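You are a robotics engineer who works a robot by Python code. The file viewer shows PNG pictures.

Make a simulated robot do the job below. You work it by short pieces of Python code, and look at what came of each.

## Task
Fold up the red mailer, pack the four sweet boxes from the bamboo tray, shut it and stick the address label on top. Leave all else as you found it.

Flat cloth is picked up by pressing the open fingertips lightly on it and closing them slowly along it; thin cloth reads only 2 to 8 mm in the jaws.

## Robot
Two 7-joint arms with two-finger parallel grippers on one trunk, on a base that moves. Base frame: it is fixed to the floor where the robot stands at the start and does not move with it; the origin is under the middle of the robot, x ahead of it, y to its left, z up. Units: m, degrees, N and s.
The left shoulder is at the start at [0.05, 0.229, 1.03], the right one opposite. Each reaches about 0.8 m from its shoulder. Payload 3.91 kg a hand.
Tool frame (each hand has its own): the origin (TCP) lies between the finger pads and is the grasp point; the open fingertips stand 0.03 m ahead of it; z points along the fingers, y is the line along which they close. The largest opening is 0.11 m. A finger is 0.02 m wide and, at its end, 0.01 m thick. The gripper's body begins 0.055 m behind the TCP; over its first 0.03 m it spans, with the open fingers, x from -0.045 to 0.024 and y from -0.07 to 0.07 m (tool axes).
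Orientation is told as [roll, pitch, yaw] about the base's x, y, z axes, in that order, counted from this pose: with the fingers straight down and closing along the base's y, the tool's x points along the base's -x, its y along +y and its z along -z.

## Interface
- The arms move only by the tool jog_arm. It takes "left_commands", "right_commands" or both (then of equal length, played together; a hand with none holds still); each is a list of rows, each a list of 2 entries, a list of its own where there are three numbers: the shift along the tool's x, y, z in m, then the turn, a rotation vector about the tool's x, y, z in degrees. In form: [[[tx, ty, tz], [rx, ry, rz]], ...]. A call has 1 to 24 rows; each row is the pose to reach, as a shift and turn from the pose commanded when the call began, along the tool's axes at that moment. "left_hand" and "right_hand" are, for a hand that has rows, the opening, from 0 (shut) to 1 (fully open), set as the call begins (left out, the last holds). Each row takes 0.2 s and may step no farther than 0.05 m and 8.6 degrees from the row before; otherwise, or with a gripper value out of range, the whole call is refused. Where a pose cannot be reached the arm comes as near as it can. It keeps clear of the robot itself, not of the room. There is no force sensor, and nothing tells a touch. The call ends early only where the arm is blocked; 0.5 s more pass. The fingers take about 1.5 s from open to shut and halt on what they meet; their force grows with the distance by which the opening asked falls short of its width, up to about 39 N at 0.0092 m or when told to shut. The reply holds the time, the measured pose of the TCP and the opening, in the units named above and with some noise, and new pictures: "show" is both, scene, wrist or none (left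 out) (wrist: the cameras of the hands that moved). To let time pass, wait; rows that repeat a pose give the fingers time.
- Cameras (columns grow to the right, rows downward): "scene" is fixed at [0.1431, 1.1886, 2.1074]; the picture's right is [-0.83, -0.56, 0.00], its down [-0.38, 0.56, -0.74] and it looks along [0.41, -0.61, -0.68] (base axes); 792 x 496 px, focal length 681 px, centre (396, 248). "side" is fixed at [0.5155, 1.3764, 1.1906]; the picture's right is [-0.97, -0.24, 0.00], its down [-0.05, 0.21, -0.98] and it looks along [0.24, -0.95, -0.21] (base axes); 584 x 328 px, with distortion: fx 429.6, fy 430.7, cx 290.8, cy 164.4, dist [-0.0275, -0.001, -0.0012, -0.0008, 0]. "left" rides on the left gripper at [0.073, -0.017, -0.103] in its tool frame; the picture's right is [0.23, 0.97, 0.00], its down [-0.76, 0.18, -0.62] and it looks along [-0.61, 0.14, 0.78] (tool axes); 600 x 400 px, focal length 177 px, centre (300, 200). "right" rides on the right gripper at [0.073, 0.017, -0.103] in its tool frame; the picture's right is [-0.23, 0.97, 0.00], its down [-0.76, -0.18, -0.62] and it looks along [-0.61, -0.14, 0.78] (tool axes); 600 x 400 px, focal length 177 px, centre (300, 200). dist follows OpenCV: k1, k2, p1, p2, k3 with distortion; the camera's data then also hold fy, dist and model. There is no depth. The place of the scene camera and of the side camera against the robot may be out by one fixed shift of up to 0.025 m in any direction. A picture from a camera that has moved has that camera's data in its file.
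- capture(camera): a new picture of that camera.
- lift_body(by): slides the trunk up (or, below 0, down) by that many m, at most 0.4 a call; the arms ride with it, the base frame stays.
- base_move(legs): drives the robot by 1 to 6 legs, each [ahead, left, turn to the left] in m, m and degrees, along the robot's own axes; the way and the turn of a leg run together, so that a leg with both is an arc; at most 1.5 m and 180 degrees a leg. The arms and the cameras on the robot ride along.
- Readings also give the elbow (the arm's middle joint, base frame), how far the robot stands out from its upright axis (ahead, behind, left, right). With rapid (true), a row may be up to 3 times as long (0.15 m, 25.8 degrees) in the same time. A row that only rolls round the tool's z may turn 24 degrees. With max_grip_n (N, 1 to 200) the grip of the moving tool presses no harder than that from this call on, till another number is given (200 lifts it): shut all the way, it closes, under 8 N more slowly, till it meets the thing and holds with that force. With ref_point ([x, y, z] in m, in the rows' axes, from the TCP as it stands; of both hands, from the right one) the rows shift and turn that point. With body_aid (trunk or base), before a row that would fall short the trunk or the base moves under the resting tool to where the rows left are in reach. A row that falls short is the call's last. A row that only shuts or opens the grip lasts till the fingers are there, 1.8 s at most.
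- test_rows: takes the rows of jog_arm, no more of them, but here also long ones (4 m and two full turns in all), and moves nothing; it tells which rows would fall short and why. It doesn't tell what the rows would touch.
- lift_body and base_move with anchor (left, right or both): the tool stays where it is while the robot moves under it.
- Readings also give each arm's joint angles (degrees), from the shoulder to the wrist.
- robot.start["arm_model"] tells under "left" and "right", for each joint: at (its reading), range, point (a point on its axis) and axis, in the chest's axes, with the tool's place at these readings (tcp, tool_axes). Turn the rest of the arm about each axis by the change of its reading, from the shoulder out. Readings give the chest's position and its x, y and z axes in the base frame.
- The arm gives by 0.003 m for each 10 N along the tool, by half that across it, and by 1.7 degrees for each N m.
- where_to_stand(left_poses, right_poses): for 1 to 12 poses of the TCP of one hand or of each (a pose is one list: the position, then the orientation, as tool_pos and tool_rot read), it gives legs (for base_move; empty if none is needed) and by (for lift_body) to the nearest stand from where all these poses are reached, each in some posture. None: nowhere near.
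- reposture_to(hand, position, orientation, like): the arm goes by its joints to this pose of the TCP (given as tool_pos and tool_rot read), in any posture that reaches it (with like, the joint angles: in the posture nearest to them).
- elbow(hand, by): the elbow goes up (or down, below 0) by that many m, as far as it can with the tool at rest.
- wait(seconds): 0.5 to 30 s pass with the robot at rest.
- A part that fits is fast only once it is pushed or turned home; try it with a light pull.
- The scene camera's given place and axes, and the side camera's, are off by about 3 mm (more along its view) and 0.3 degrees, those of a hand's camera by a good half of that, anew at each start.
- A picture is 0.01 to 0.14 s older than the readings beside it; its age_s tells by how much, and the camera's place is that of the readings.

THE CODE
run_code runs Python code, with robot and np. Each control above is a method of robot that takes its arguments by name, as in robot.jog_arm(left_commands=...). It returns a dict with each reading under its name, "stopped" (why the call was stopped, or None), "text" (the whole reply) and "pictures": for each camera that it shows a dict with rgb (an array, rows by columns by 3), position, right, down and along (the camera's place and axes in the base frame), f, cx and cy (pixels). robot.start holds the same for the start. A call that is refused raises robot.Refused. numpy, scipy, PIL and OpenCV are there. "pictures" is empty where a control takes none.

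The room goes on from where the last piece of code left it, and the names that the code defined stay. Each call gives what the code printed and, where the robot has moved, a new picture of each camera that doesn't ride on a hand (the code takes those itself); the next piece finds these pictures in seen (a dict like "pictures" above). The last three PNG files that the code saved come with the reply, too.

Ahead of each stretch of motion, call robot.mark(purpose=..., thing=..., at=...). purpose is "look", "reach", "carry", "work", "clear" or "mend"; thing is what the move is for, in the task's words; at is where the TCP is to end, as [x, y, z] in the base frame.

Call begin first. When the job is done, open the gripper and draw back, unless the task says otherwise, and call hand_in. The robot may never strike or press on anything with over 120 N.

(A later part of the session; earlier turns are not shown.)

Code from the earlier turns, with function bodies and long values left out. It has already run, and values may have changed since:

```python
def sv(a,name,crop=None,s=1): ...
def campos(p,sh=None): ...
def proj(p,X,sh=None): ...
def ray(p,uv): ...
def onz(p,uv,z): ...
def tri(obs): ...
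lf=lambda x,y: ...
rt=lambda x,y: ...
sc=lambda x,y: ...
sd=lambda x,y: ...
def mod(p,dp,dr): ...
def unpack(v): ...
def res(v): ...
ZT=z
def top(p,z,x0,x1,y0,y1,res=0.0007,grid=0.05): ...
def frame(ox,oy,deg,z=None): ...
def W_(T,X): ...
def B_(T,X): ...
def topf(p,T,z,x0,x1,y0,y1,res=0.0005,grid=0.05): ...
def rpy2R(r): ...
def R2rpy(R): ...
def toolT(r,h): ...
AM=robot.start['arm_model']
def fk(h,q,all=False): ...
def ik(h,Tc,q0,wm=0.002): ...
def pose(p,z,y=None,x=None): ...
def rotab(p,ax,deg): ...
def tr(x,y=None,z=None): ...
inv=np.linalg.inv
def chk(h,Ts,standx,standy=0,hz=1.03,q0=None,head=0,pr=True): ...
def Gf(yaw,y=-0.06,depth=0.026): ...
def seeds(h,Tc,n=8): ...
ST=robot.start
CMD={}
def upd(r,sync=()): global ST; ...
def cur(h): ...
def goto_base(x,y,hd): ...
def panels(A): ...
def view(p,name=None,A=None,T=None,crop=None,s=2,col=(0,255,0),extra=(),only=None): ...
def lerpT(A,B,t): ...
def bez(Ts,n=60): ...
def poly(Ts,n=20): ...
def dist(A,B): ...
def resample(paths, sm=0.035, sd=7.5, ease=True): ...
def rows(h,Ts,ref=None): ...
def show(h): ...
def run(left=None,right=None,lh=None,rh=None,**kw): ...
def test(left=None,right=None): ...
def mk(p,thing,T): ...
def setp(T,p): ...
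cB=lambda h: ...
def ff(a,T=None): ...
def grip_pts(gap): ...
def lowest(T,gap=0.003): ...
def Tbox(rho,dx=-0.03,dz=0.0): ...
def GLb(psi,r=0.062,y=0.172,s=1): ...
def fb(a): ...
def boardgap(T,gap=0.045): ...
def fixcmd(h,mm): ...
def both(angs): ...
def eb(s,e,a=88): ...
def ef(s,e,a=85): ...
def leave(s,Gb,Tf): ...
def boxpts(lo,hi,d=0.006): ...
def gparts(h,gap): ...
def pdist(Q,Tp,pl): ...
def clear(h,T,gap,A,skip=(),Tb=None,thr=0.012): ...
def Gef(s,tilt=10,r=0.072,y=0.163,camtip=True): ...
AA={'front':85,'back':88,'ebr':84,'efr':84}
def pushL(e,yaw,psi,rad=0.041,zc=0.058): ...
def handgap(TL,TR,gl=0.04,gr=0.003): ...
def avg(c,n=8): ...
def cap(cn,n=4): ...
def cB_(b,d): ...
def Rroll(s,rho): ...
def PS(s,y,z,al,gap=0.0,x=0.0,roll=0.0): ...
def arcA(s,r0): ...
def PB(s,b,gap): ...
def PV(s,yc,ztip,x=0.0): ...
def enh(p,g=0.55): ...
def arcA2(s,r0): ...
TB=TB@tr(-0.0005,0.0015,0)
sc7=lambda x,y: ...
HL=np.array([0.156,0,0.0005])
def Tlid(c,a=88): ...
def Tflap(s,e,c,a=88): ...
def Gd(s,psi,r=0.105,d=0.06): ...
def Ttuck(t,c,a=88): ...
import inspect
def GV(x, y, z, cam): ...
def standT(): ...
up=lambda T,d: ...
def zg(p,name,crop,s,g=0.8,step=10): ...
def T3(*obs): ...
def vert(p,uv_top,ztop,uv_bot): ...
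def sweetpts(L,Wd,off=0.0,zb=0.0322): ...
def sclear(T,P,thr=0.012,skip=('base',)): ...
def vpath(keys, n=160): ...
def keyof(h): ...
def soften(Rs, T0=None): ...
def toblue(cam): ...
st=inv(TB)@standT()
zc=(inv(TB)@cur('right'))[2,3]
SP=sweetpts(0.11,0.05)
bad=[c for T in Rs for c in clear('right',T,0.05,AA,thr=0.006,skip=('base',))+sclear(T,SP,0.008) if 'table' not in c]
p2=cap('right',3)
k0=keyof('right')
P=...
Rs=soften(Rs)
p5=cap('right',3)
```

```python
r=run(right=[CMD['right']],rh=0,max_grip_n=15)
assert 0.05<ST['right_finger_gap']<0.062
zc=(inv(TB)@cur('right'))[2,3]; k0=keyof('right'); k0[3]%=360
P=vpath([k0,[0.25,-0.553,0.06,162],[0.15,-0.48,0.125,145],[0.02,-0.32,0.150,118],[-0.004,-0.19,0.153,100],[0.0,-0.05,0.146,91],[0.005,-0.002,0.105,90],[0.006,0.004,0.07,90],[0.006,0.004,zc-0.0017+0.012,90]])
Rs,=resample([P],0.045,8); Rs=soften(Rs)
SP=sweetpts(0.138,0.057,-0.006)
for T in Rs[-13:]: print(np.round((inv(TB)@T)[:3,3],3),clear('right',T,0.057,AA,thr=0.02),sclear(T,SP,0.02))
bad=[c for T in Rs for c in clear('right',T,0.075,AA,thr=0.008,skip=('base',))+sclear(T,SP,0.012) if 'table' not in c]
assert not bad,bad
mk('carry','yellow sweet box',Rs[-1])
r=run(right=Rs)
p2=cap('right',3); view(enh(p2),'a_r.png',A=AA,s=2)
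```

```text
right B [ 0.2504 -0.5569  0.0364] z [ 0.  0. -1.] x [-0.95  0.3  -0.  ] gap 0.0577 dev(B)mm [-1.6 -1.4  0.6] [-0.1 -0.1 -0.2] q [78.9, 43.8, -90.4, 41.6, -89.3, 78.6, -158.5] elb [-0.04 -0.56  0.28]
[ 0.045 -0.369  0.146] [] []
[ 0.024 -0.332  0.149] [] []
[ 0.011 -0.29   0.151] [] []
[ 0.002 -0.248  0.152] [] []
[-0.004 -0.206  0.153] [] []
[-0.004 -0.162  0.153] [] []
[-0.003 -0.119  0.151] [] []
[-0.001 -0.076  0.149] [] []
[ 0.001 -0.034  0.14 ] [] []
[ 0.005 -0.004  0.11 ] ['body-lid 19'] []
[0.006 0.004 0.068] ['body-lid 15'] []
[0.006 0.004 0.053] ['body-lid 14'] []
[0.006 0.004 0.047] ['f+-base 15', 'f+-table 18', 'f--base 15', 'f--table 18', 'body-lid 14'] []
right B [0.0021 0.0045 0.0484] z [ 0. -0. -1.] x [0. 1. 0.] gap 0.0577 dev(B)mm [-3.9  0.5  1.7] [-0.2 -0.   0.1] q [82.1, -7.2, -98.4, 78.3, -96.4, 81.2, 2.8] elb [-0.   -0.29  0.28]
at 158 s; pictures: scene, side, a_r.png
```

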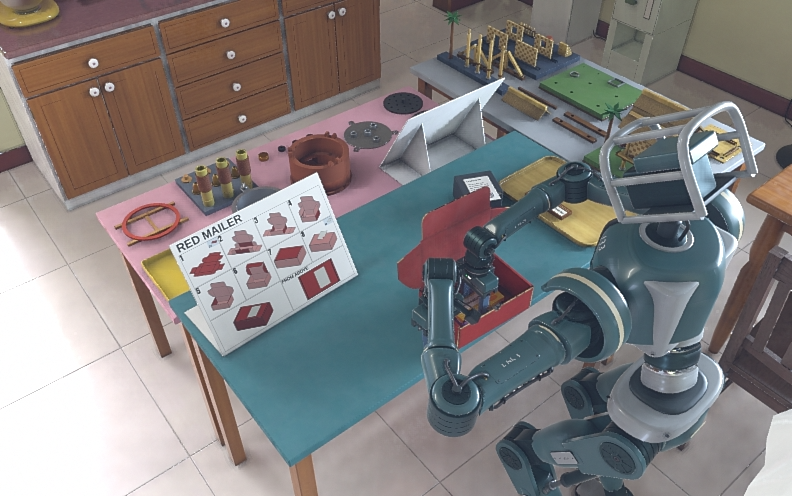

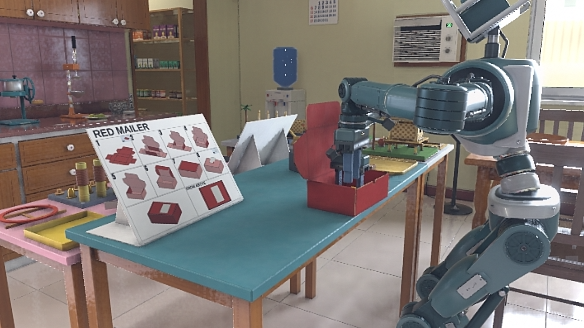

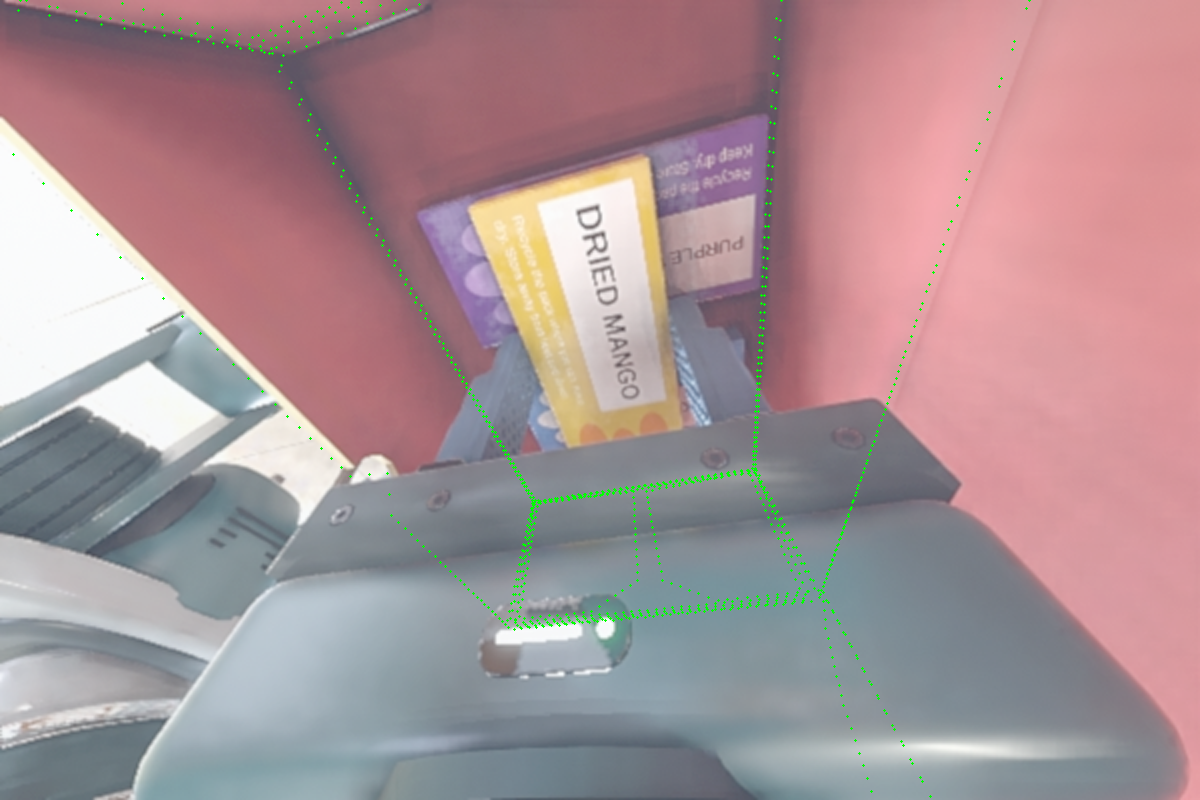

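```python
k0=keyof('right'); k0[3]%=360
P=vpath([k0,[0.006,0.004,0.07,90],[0.005,-0.002,0.105,90],[0.0,-0.05,0.143,92],[-0.004,-0.19,0.148,112],[0.025,-0.31,0.146,140],[0.12,-0.415,0.125,168],[0.186,-0.452,0.085,181],[0.195,-0.456,0.056,182.4],[0.195,-0.456,0.0358,182.4]])
Rs,=resample([P],0.045,8.3); Rs=soften(Rs); print(len(Rs))
bad=[c for T in Rs for c in clear('right',T,0.075,AA,thr=0.01,skip=('base',)) if 'table' not in c]
assert not bad,bad
t=test(right=Rs); assert 'every row' in t['text']
mk('clear','yellow sweet box',CMD['right'])
run(right=[CMD['right']],rh=0.66)
mk('reach','brown sweet box',Rs[-1])
r=run(right=Rs)
p6=cap('right',3); sv(enh(p6,0.8),'a_r.png',s=2)
sv(topf(enh(p6,0.8),TB,0.0155,0.08,0.30,-0.56,-0.36,res=0.0003,grid=0.02),'a_top.png')
```

```text
18
every row is in reach
right B [0.0028 0.0045 0.0456] z [ 0. -0. -1.] x [0. 1. 0.] gap 0.0725 dev(B)mm [-3.2  0.5 -1.1] [-0.2 -0.   0.1] q [81.9, -7.1, -98.6, 78.1, -96.5, 81.1, 2.6] elb [-0.01 -0.29  0.29]
right B [ 0.1946 -0.4564  0.0369] z [ 0.  0. -1.] x [-1.   -0.04  0.  ] gap 0.0725 dev(B)mm [-0.4 -0.4  1.1] [0.  0.  0.1] q [79.2, 51.1, -92.0, 74.7, -93.9, 78.2, -152.0] elb [-0.07 -0.59  0.29]
at 163 s; pictures: scene, side, a_r.png, a_top.png
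```

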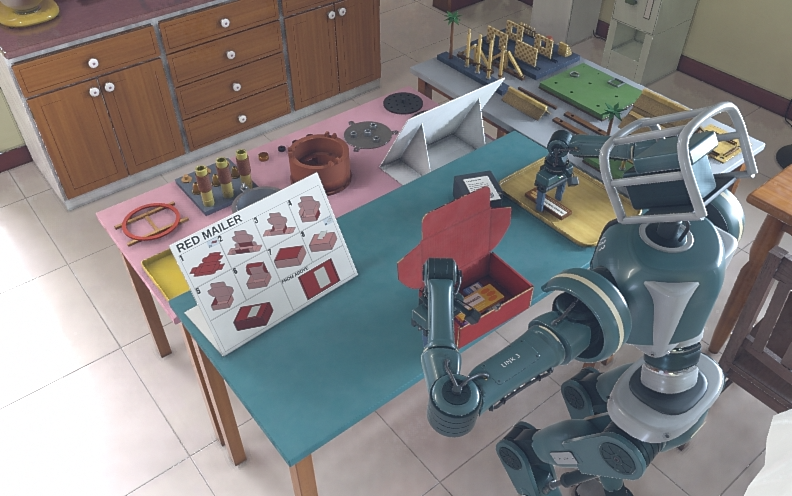

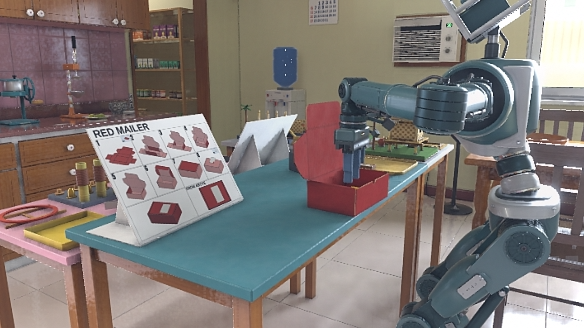

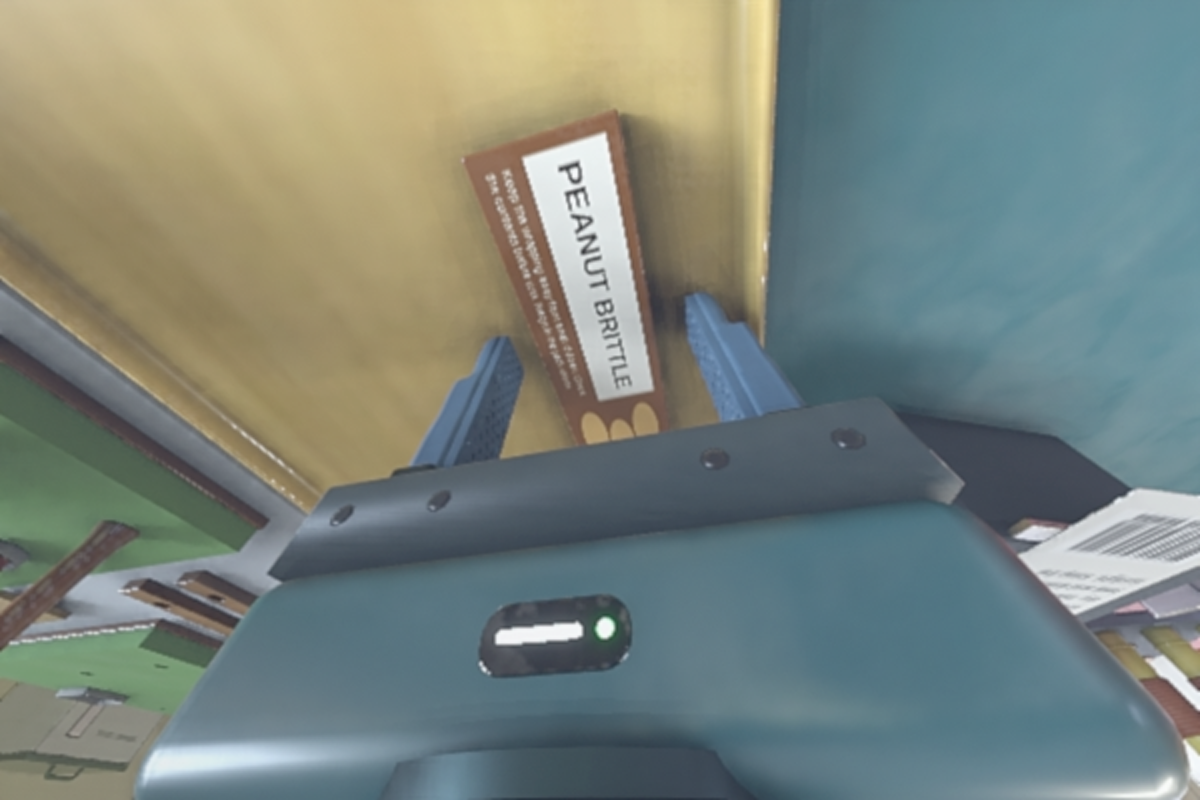

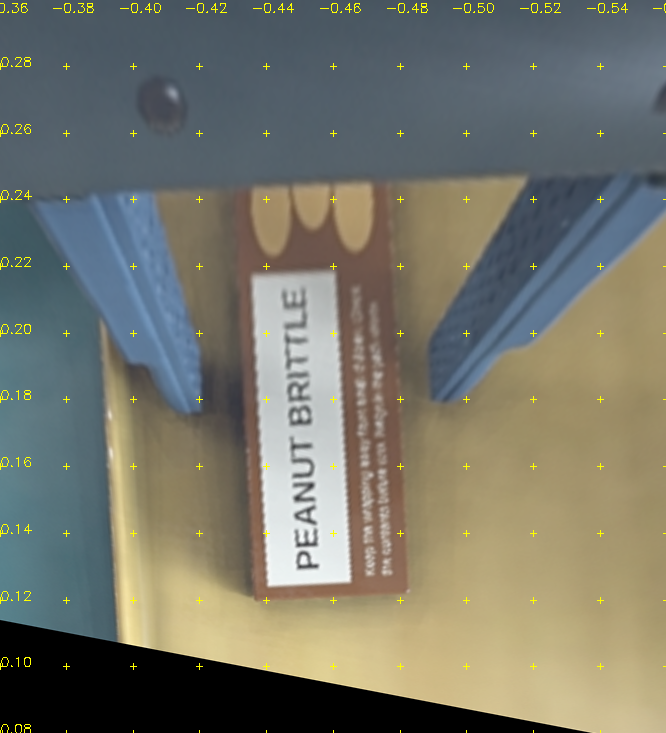

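```python
r=run(right=[CMD['right']],rh=0,max_grip_n=15)
assert 0.04<ST['right_finger_gap']<0.052
zc=(inv(TB)@cur('right'))[2,3]; k0=keyof('right'); k0[3]%=360
P=vpath([k0,[0.193,-0.454,0.06,181],[0.11,-0.41,0.125,155],[0.015,-0.31,0.150,124],[-0.004,-0.19,0.153,103],[0.0,-0.05,0.146,91],[0.005,-0.006,0.112,90],[0.006,-0.001,0.08,90],[0.006,-0.001,zc-0.002+0.024,90]])
Rs,=resample([P],0.045,8.3); Rs=soften(Rs); print(len(Rs))
SP=sweetpts(0.148,0.046,0.0)
bad=[c for T in Rs for c in clear('right',T,0.07,AA,thr=0.008,skip=('base',))+sclear(T,SP,0.015) if 'table' not in c]
assert not bad,bad
mk('carry','brown sweet box',Rs[-1])
r=run(right=Rs)
p2=cap('right',3); view(enh(p2),'a_r.png',A=AA,s=2)
```

```text
right B [ 0.1948 -0.4563  0.0369] z [ 0.  0. -1.] x [-1.   -0.04  0.  ] gap 0.0477 dev(B)mm [-0.2 -0.3  1.1] [0.  0.  0.1] q [79.2, 51.0, -92.0, 74.7, -93.9, 78.2, -152.0] elb [-0.07 -0.59  0.29]
18
right B [0.0051 0.0025 0.063 ] z [ 0.  0. -1.] x [-0.  1.  0.] gap 0.0475 dev(B)mm [-0.9  3.5  4.1] [-0.2  0.1  0. ] q [83.0, -6.3, -96.9, 79.2, -95.8, 82.7, 2.5] elb [-0.   -0.29  0.29]
at 169 s; pictures: scene, side, a_r.png
```

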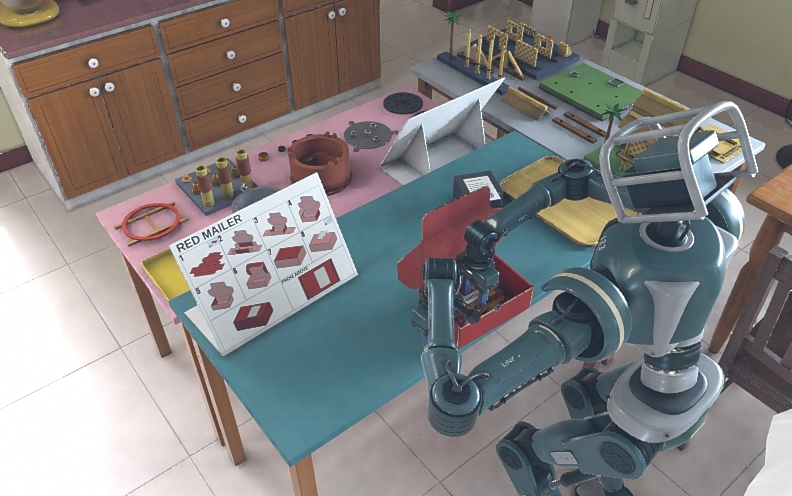

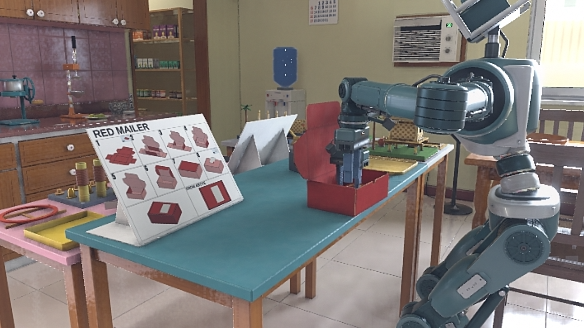

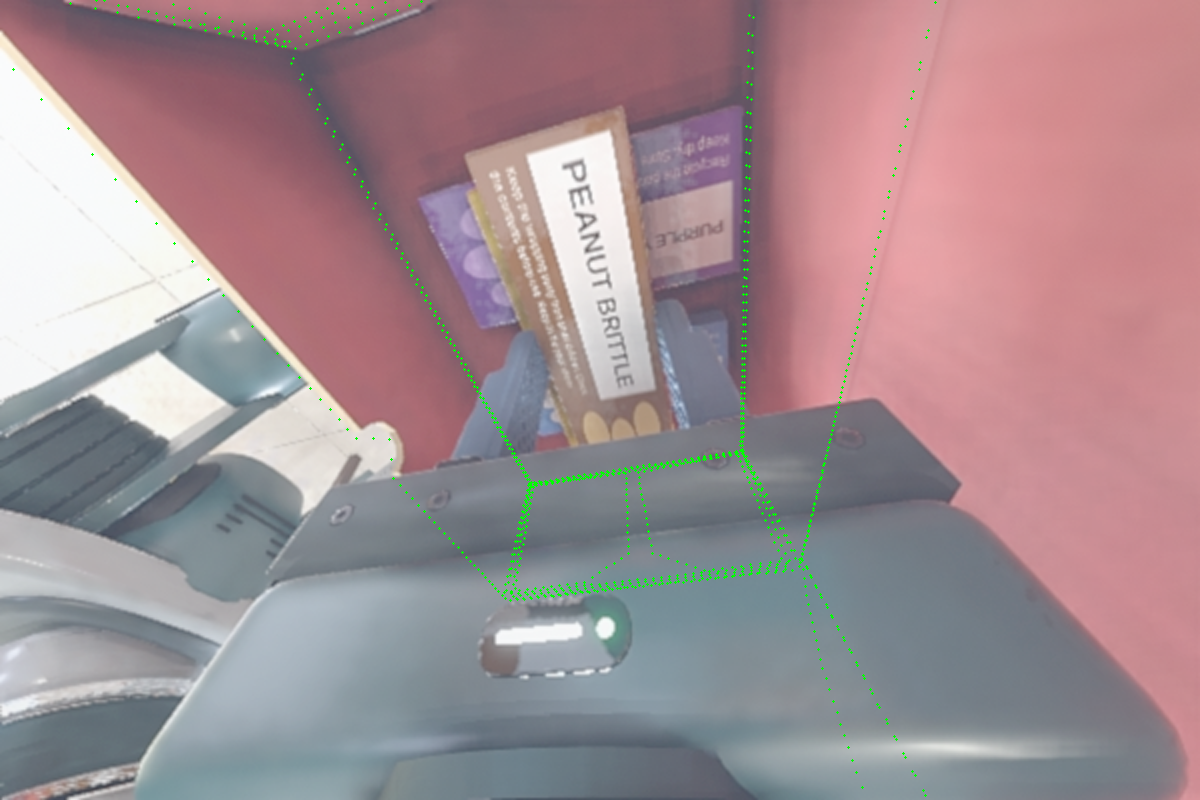

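```python
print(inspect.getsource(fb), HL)
AB=87.5
def FL(s,e,c,psi=70,r=0.124,d=0.055): return Tflap(s,e,c,AB)@Gd(s,psi,r,d)
def TK(t,c,y=-0.117,r=0.04): return Ttuck(t,c,AB)@pose([0.3035+r,y,0],[0,1,0],x=[-1,0,0])
seqF=lambda s:[FL(s,0,0)@tr(0,0,-0.07),FL(s,0,0),FL(s,33,0),FL(s,66,5),FL(s,99,15),FL(s,99,30),FL(s,99,47)]
seqT=[FL(-1,92,47)@tr(0,0,-0.06),lerpT(FL(-1,92,47)@tr(0,0,-0.06),TK(0,47)@tr(0,0,-0.05),0.5),TK(0,47)@tr(0,0,-0.05),TK(0,47),TK(50,47),TK(101,50),TK(101,70),TK(101,70)@tr(0,0,-0.05)]
qR=np.array(ST['right_joint angles']); qL=np.array(ST['left_joint angles'])
for sx,hz in((-0.50,1.11),(-0.50,1.03)):
    print(sx,hz,'left'); chk('left',seqF(1),sx,0,hz,qL)
    print('right'); chk('right',seqF(-1)+seqT,sx,0,hz,qR)
for T in seqF(-1)+seqT: print(np.round(T[:3,3],3),np.round(T[:3,2],2),np.round(T[:3,0],2))
```

```text
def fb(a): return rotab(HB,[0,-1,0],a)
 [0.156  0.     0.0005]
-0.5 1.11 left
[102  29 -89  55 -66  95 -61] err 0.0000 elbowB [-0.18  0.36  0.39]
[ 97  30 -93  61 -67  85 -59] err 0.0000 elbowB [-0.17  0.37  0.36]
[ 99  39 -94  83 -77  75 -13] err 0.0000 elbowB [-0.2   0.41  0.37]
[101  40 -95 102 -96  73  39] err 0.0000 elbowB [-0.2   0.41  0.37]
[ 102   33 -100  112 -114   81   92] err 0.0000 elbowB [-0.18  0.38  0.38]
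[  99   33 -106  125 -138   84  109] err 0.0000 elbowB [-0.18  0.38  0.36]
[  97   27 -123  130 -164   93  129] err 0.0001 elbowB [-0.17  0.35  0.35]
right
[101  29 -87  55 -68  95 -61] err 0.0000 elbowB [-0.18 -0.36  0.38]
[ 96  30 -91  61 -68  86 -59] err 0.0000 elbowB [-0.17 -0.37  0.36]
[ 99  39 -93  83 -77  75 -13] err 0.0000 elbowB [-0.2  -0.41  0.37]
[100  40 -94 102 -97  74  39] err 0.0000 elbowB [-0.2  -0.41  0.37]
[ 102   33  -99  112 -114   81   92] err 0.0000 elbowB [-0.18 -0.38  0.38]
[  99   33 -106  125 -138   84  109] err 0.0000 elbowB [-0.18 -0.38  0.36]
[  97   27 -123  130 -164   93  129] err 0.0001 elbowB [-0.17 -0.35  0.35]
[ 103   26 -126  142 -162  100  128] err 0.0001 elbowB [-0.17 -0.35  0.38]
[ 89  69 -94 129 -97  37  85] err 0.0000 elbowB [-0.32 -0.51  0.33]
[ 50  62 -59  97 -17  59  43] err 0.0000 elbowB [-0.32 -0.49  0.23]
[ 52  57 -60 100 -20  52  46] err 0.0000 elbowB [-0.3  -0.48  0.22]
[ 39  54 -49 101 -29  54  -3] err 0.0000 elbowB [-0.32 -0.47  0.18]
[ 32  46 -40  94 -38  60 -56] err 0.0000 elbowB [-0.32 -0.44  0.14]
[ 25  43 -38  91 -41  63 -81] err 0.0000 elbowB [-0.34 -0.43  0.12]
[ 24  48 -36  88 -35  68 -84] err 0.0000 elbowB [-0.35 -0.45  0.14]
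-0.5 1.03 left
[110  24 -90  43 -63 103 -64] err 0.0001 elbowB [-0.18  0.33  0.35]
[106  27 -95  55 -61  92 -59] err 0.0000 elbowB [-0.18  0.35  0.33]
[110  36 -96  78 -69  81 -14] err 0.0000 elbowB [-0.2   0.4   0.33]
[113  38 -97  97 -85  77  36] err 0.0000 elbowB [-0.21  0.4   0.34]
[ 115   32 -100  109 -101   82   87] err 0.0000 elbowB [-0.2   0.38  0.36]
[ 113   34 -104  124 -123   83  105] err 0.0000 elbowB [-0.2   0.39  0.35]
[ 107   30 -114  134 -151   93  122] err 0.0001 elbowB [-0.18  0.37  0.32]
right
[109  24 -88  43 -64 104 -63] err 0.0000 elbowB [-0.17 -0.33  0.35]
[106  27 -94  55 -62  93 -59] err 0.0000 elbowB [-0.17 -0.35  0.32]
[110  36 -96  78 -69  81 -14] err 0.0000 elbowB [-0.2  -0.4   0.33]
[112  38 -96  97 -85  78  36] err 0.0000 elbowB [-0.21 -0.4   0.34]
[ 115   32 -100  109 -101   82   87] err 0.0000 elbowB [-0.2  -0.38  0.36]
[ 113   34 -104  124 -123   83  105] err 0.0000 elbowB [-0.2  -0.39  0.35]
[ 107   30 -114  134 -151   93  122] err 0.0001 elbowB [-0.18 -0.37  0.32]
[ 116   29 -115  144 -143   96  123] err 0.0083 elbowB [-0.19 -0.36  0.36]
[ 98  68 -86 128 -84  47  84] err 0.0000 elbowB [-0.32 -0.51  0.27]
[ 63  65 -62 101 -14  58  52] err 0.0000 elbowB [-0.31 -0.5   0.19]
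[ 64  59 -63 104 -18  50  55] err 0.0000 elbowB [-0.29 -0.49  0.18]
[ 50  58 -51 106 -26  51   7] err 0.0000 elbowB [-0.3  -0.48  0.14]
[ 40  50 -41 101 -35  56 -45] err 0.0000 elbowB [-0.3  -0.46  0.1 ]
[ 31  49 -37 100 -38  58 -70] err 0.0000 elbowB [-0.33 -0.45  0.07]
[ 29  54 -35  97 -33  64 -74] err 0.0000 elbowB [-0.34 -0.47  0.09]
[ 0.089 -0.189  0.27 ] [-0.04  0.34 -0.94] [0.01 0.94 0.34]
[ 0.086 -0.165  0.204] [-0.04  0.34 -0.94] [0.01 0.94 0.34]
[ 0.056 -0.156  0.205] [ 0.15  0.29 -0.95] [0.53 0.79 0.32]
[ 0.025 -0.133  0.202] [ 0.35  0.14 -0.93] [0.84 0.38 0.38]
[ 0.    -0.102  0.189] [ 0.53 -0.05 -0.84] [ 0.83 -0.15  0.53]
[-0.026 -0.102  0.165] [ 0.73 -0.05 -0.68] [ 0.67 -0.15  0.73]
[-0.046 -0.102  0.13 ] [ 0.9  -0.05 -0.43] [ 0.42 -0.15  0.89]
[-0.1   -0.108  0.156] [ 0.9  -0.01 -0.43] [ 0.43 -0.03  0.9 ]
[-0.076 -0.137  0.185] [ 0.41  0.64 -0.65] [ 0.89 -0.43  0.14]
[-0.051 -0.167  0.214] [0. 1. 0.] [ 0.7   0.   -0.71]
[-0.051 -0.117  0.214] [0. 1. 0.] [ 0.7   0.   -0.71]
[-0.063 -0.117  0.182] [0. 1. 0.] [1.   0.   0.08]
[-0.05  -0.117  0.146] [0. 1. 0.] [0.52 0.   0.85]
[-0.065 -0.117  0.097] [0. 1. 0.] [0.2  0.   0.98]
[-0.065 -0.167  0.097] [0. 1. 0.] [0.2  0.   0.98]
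at 169 s; pictures: none, as the robot has not moved
```

```python
def marg(h,Ts,sx,sy,hz,q0,head=0):
    C=frame(sx,sy,head,hz-ZT); q=q0; out=[]; rg=np.array(AM[h]['range']); Q=[]
    for T in Ts:
        q,e=ik(h,inv(C)@T,q); Q.append(q); out.append(e)
    Q=np.array(Q); return Q,max(out)
for sx in(-0.50,-0.53,-0.55):
  for hz in(1.11,1.06,1.02):
    Q,e=marg('left',[FL(1,0,0)@tr(0,0,-0.05),FL(1,0,0),FL(1,35,0),FL(1,70,5),FL(1,102,15),FL(1,102,30),FL(1,102,48),FL(1,95,48)@tr(0,0,-0.045)],sx,0,hz,qL)
    print(sx,hz,'err %.4f'%e,'first',np.round(Q[0]).astype(int),'end',np.round(Q[-2]).astype(int),'retreat',np.round(Q[-1]).astype(int))
AA['back']=87.5
for c in(40,44,47,50,53):
    A=dict(AA,lid=c,dl=102,dr=102)
    print(c,clear('left',TB@FL(1,102,c),0.003,A,skip=('dl',),thr=0.02),'open',clear('left',TB@FL(1,102,c),0.03,A,skip=('dl',),thr=0.012),round(handgap(FL(1,102,c),FL(-1,102,c),0.03,0.03),3))
```

```text
-0.5 1.11 err 0.0001 first [100  30 -88  57 -68  92 -60] end [  97   25 -123  129 -164   95  133] retreat [ 101   24 -126  139 -163  100  131]
-0.5 1.06 err 0.0001 first [105  27 -90  52 -65  97 -61] end [ 103   27 -118  133 -157   95  129] retreat [ 109   27 -120  142 -154   99  128]
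-0.5 1.02 err 0.0001 first [109  24 -90  45 -63 102 -62] end [ 109   29 -115  134 -149   94  127] retreat [ 115   29 -115  143 -145   96  125]
-0.53 1.11 err 0.0001 first [ 99  22 -87  41 -69  95 -67] end [  96   26 -122  124 -164   90  130] retreat [ 100   27 -124  134 -164   94  127]
-0.53 1.06 err 0.0001 first [104  18 -88  34 -68 101 -69] end [ 100   29 -115  127 -158   91  124] retreat [ 106   31 -117  137 -156   94  121]
-0.53 1.02 err 0.0002 first [108  12 -86  22 -70 107 -73] end [ 107   30 -113  129 -151   90  121] retreat [ 112   32 -113  138 -148   93  119]
-0.55 1.11 err 0.0002 first [ 98  14 -84  25 -73  99 -75] end [  96   27 -121  120 -164   87  128] retreat [ 100   28 -123  131 -164   91  124]
-0.55 1.06 err 0.0027 first [103   6 -80   9 -78 105 -81] end [  99   30 -114  124 -158   88  121] retreat [ 104   32 -115  134 -157   91  118]
-0.55 1.02 err 0.0108 first [107   6 -81   8 -77 107 -80] end [ 105   31 -111  125 -152   87  118] retreat [ 110   33 -112  135 -149   90  115]
40 [] open [] 0.053
44 [] open [] 0.053
47 [] open [] 0.053
50 ['f--il 20'] open [] 0.053
53 ['f--efl 19', 'f--ol 17', 'f--sl 15', 'f--il 15'] open ['f--ol 11', 'f--il 12'] 0.053
at 169 s; pictures: none, as the robot has not moved
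```

```python
k0=keyof('right'); k0[3]%=360
Tend=TB@setp(FL(-1,0,0),[-0.005,-0.2,0.25])
pr=poly([CMD['right'],up(CMD['right'],0.03)],10)[:-1]+bez([up(CMD['right'],0.03),up(CMD['right'],0.12),lerpT(up(CMD['right'],0.17),Tend,0.4),Tend],50)
Rs,=resample([pr],0.045,8); print(len(Rs))
bad=[c for T in Rs for c in clear('right',T,0.065,AA,thr=0.01,skip=('base',)) if 'table' not in c]
assert not bad,bad
t=test(right=Rs); assert 'every row' in t['text']
mk('clear','brown sweet box',Rs[-1])
run(right=[CMD['right']]+Rs,rh=0.58)
p7=cap('right',3); view(enh(p7),'a_r.png',A=AA,s=2)
Cnew=TB@frame(-0.52,0.0,0,0)
mk('reach','lid of the red mailer',Cnew@inv(standT())@CMD['right'])
r=robot.base_move(legs=goto_base(Cnew[0,3],Cnew[1,3],-20.5)); print(r['stopped'],r['robot x, y, heading'],r['chest position'])
upd(r,('left','right')); show('left'); show('right'); print(np.round(inv(TB)@standT(),3))
pl_=cap('left',3); p8=cap('right',3); view(enh(p8),'a_r2.png',A=AA,s=2)
```

```text
8
every row is in reach
right B [-0.0033 -0.1997  0.249 ] z [-0.04  0.34 -0.94] x [0.01 0.94 0.34] gap 0.0635 dev(B)mm [ 1.7  0.3 -1. ] [-0.1  0.  -0.1] q [90.0, 41.8, -70.5, 120.1, -76.3, 87.0, -3.4] elb [-0.04 -0.55  0.34]
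None [0.1566, 0.2741, -20.5] [0.1591, 0.2758, 1.1124]
left B [-0.2163  0.347   0.1599] z [ 0.  0. -1.] x [-1.    0.01 -0.  ] gap 0.038 dev(B)mm [0. 0. 0.] [ 0.  0. -0.] q [84.0, 90.3, -79.8, 133.7, -87.3, 93.0, -136.6] elb [-0.45  0.54  0.33]
right B [-0.154  -0.0795  0.2491] z [-0.    0.34 -0.94] x [0.12 0.93 0.34] gap 0.0635 dev(B)mm [0. 0. 0.] [ 0. -0. -0.] q [90.1, 41.7, -70.6, 120.0, -76.3, 87.2, -3.3] elb [-0.23 -0.42  0.34]
[[ 1.    -0.     0.    -0.52 ]
 [ 0.     1.     0.    -0.001]
 [ 0.     0.     1.     0.   ]
 [ 0.     0.     0.     1.   ]]
at 174 s; pictures: scene, side, a_r.png, a_r2.png
```

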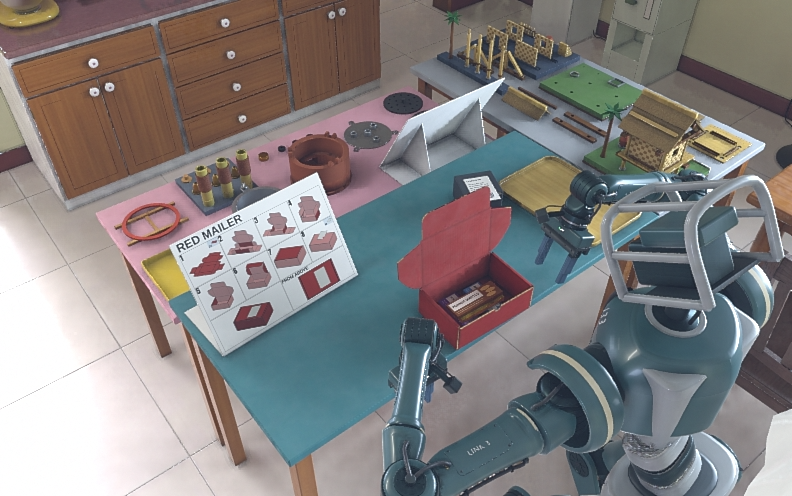

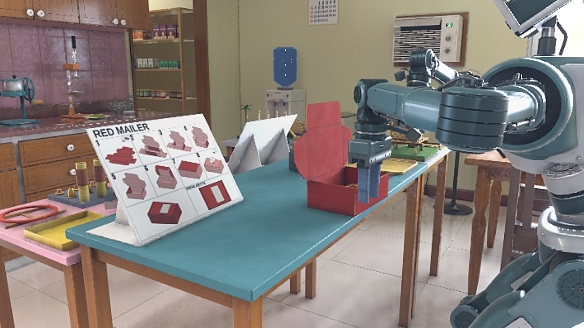

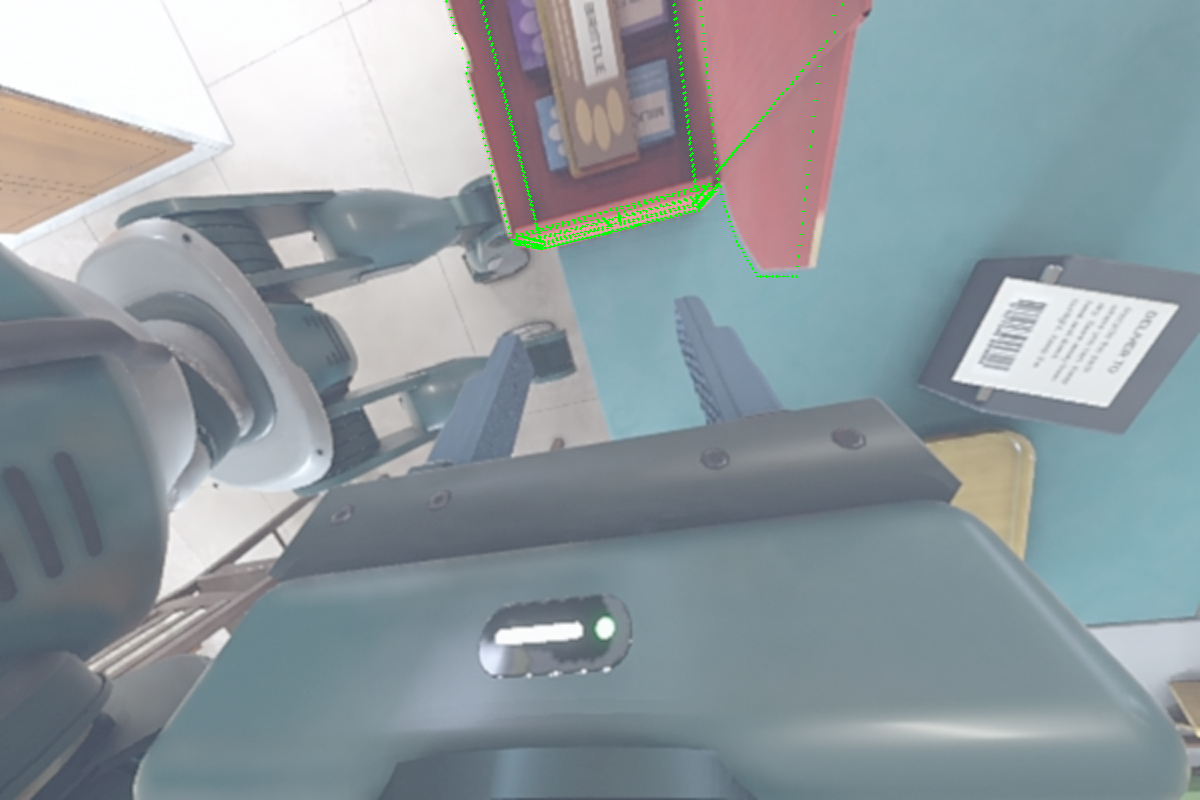

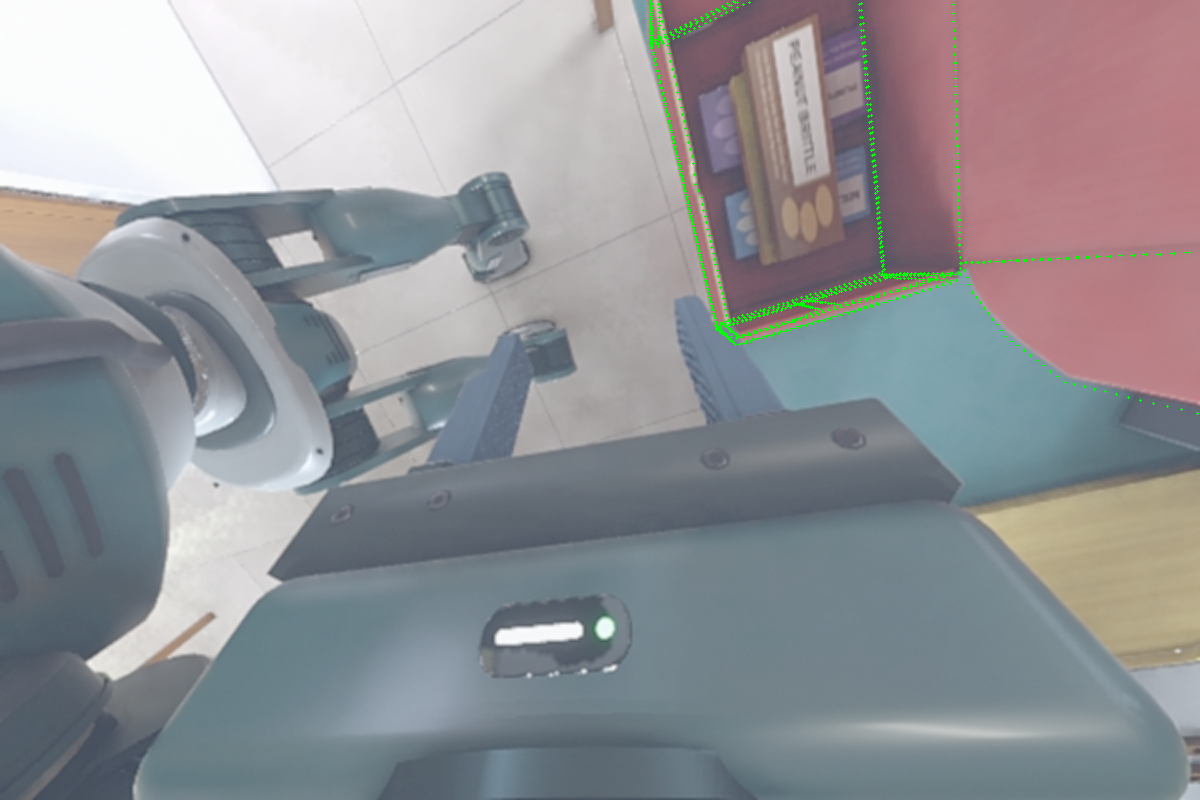

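```python
ps=cap('scene',6); pd=cap('side',6)
A=dict(AA,lid=-2)
view(enh(p7),'a1.png',A=A,s=5,crop=(330,0,460,150)); view(enh(pd,0.7),'a2.png',A=A,s=7,crop=(280,90,400,225)); view(enh(ps,0.7),'a3.png',A=A,s=6,crop=(385,175,545,360))
def sq(s): return [FL(s,0,0)@tr(0,0,-0.05),FL(s,0,0),FL(s,35,0),FL(s,70,5),FL(s,102,15),FL(s,102,30),FL(s,102,40),FL(s,102,46),FL(s,97,46)@tr(0,0,-0.045)]
test(left=[TB@GV(-0.1,0.28,0.25,-135)]+[TB@T for T in sq(1)],right=[lerpT(CMD['right'],TB@sq(-1)[0],0.5)]+[TB@T for T in sq(-1)])
```

```text
left hand would fall short: row 6, 7, 8, 9, 10 (row 6: joint 7 at its end (1 is at the shoulder); short by 0.013 m and 111.0 degrees; another posture of the arm reaches the last pose; with body_aid the robot looks for a place from which the rows are in reach)
at 174 s; pictures: scene, side, a1.png, a2.png, a3.png
```

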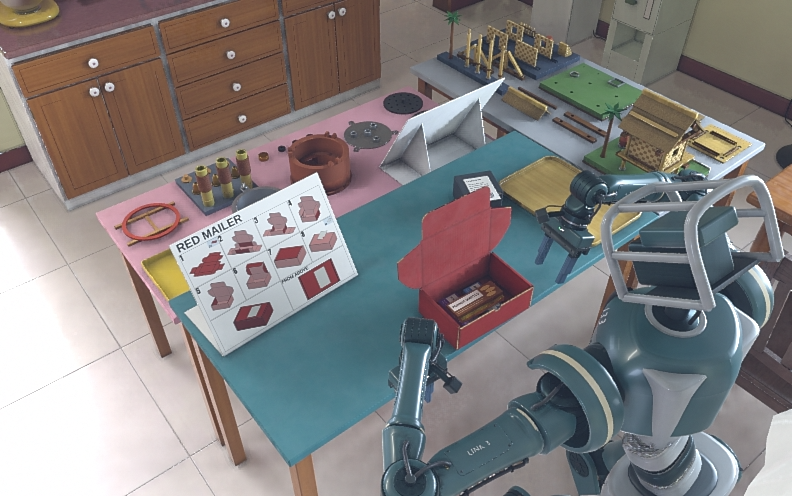

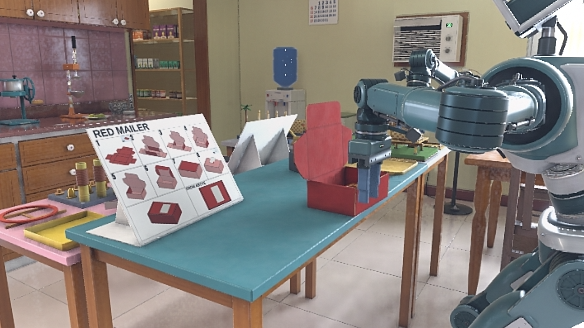

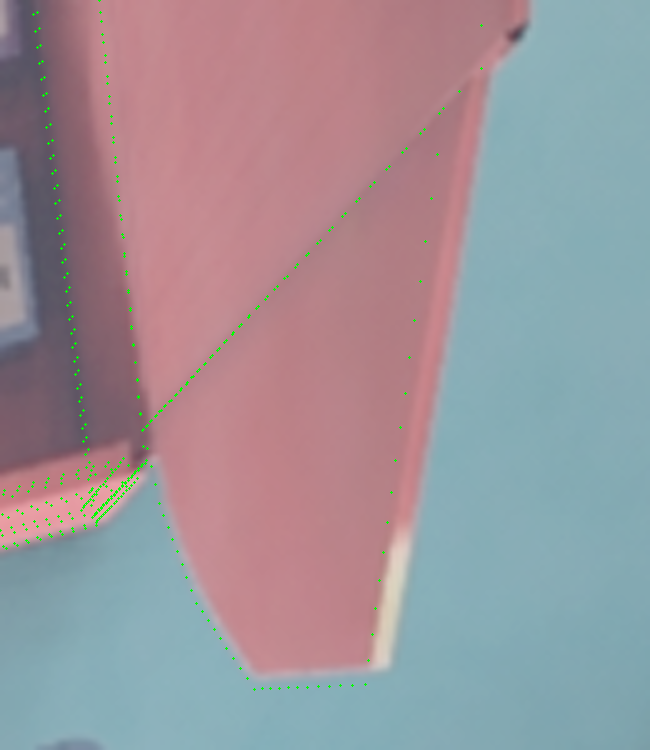

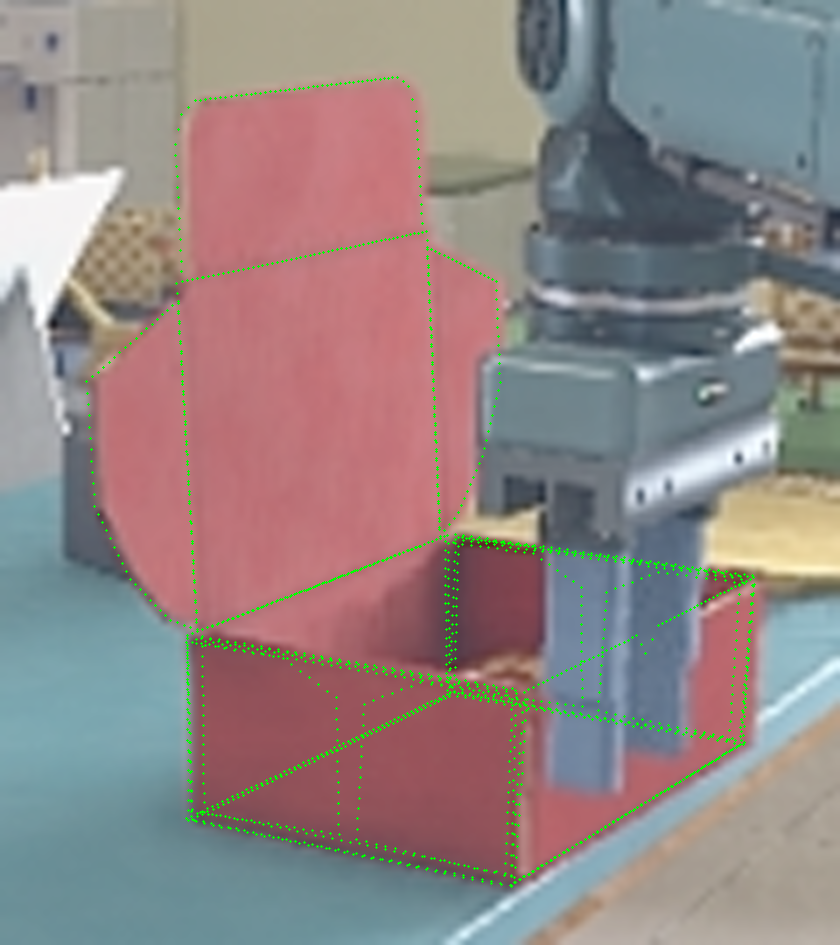

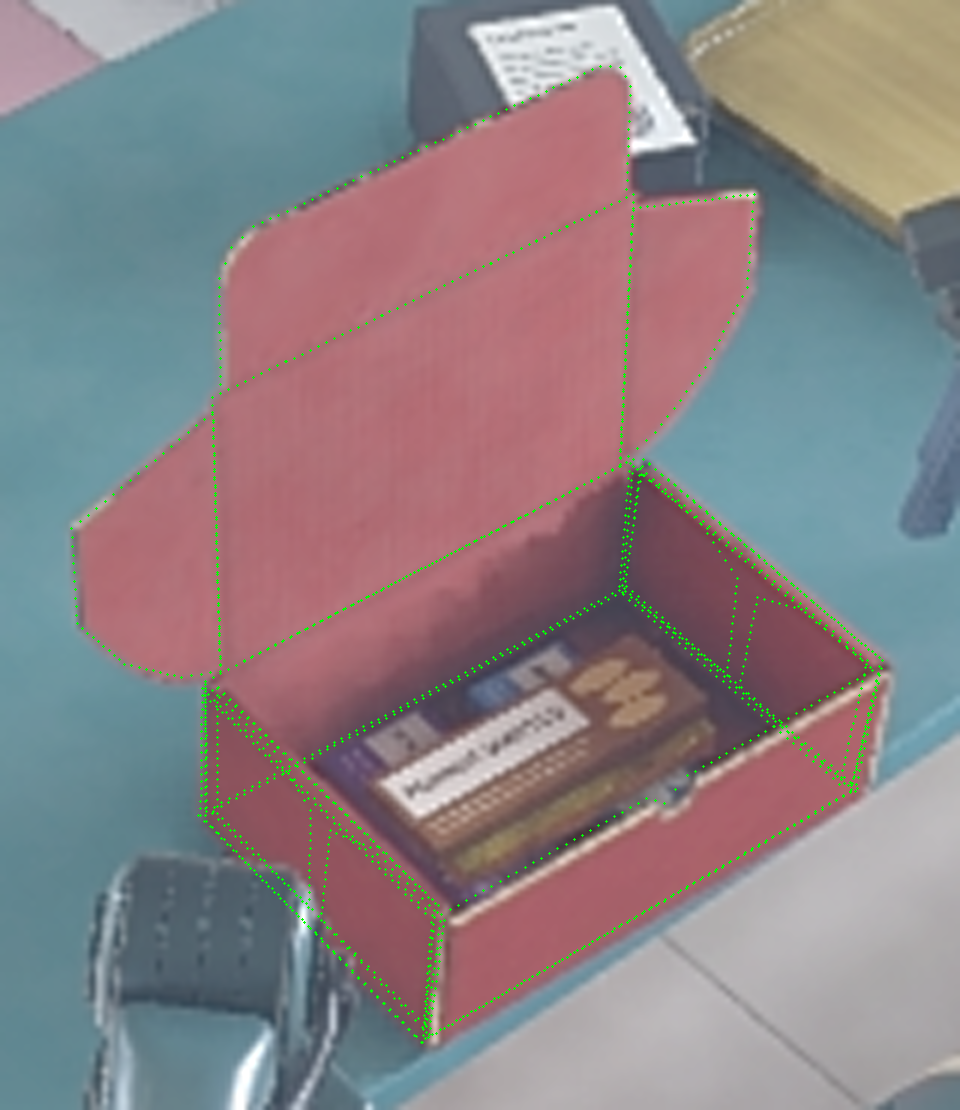

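```python
C0=-2.3; AA['lid']=C0
def appr(h,s):
    G=TB@FL(s,0,C0); pre=G@tr(0,0,-0.045); hi=G@tr(0,0,-0.10)
    mid=lerpT(CMD[h],hi,0.55); mid[2,3]=max(mid[2,3],hi[2,3]-0.01)
    return bez([CMD[h],mid,hi,pre],60)[:-1]+poly([pre,G],10)
Ls,Rs=resample([appr('left',1),appr('right',-1)],0.04,8); Ls=soften(Ls); Rs=soften(Rs); print(len(Ls))
for a,b in zip(Ls,Rs): print(np.round((inv(TB)@a)[:3,3],3),clear('left',a,0.036,AA,thr=0.02),np.round((inv(TB)@b)[:3,3],3),clear('right',b,0.036,AA,thr=0.02), round(boardgap(a),3))
t=test(left=Ls,right=Rs)
```

```text
16
[-0.204  0.341  0.169] [] [-0.144 -0.084  0.252] [] 0.453
[-0.179  0.329  0.186] [] [-0.124 -0.094  0.257] [] 0.442
[-0.153  0.317  0.202] [] [-0.103 -0.103  0.262] [] 0.426
[-0.128  0.306  0.217] [] [-0.083 -0.113  0.266] [] 0.409
[-0.103  0.294  0.23 ] [] [-0.063 -0.122  0.271] [] 0.389
[-0.078  0.282  0.242] [] [-0.043 -0.132  0.274] [] 0.369
[-0.053  0.269  0.252] [] [-0.023 -0.141  0.277] [] 0.349
[-0.028  0.257  0.261] [] [-0.003 -0.15   0.279] [] 0.33
[-0.003  0.245  0.268] [] [ 0.017 -0.159  0.281] [] 0.312
[0.022 0.232 0.273] [] [ 0.037 -0.167  0.281] [] 0.293
[0.047 0.218 0.275] [] [ 0.057 -0.175  0.279] [] 0.275
[0.072 0.203 0.272] [] [ 0.077 -0.182  0.273] [] 0.256
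[0.093 0.185 0.255] [] [ 0.094 -0.183  0.255] [] 0.233
[0.092 0.171 0.221] ['f+-dl 15', 'f--dl 18'] [ 0.092 -0.171  0.221] ['f+-dr 18', 'f--dr 15'] 0.219
[0.091 0.167 0.209] ['f+-dl 15', 'f--dl 18'] [ 0.091 -0.167  0.209] ['f+-dr 18', 'f--dr 15'] 0.214
[0.091 0.165 0.203] ['f+-dl 15', 'f--dl 18'] [ 0.091 -0.165  0.203] ['f+-dr 18', 'f--dr 15'] 0.212
every row is in reach
at 174 s; pictures: scene, side
```

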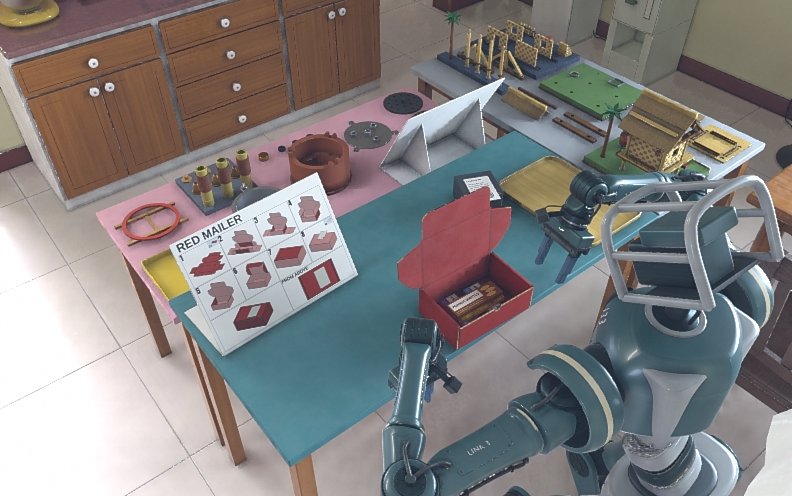

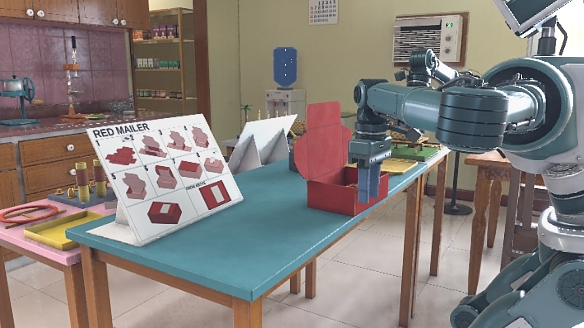

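```python
mk('reach','dust flaps of the red mailer',Rs[-1])
r=run(left=Ls,right=Rs,lh=0.33,rh=0.33)
pl_=cap('left',3); pr_=cap('right',3)
view(enh(pl_),'a_l.png',A=AA,s=2); view(enh(pr_),'a_r.png',A=AA,s=2); print(ST['chest position'])
def sq(s): return [FL(s,35,0),FL(s,70,5),FL(s,102,15),FL(s,102,30),FL(s,102,40),FL(s,102,46),FL(s,97,46)@tr(0,0,-0.045)]
t=test(left=[TB@T for T in sq(1)],right=[TB@T for T in sq(-1)])
```

```text
left B [0.0905 0.1668 0.2046] z [-0.08 -0.35 -0.93] x [ 0.03 -0.94  0.35] gap 0.0361 dev(B)mm [-0.3  1.8  1.2] [0.1 0.3 0.1] q [90.7, 22.8, -78.6, 46.9, -77.2, 94.4, -63.1] elb [-0.18  0.33  0.34]
right B [ 0.0906 -0.1623  0.2024] z [-0.08  0.34 -0.94] x [0.03 0.94 0.34] gap 0.0362 dev(B)mm [-0.3  2.7 -1. ] [-0.  -0.1  0.1] q [88.8, 21.8, -73.6, 46.2, -81.7, 96.5, -63.1] elb [-0.17 -0.33  0.33]
[0.1582, 0.2752, 1.1115]
every row is in reach
at 177 s; pictures: scene, side, a_l.png, a_r.png
```

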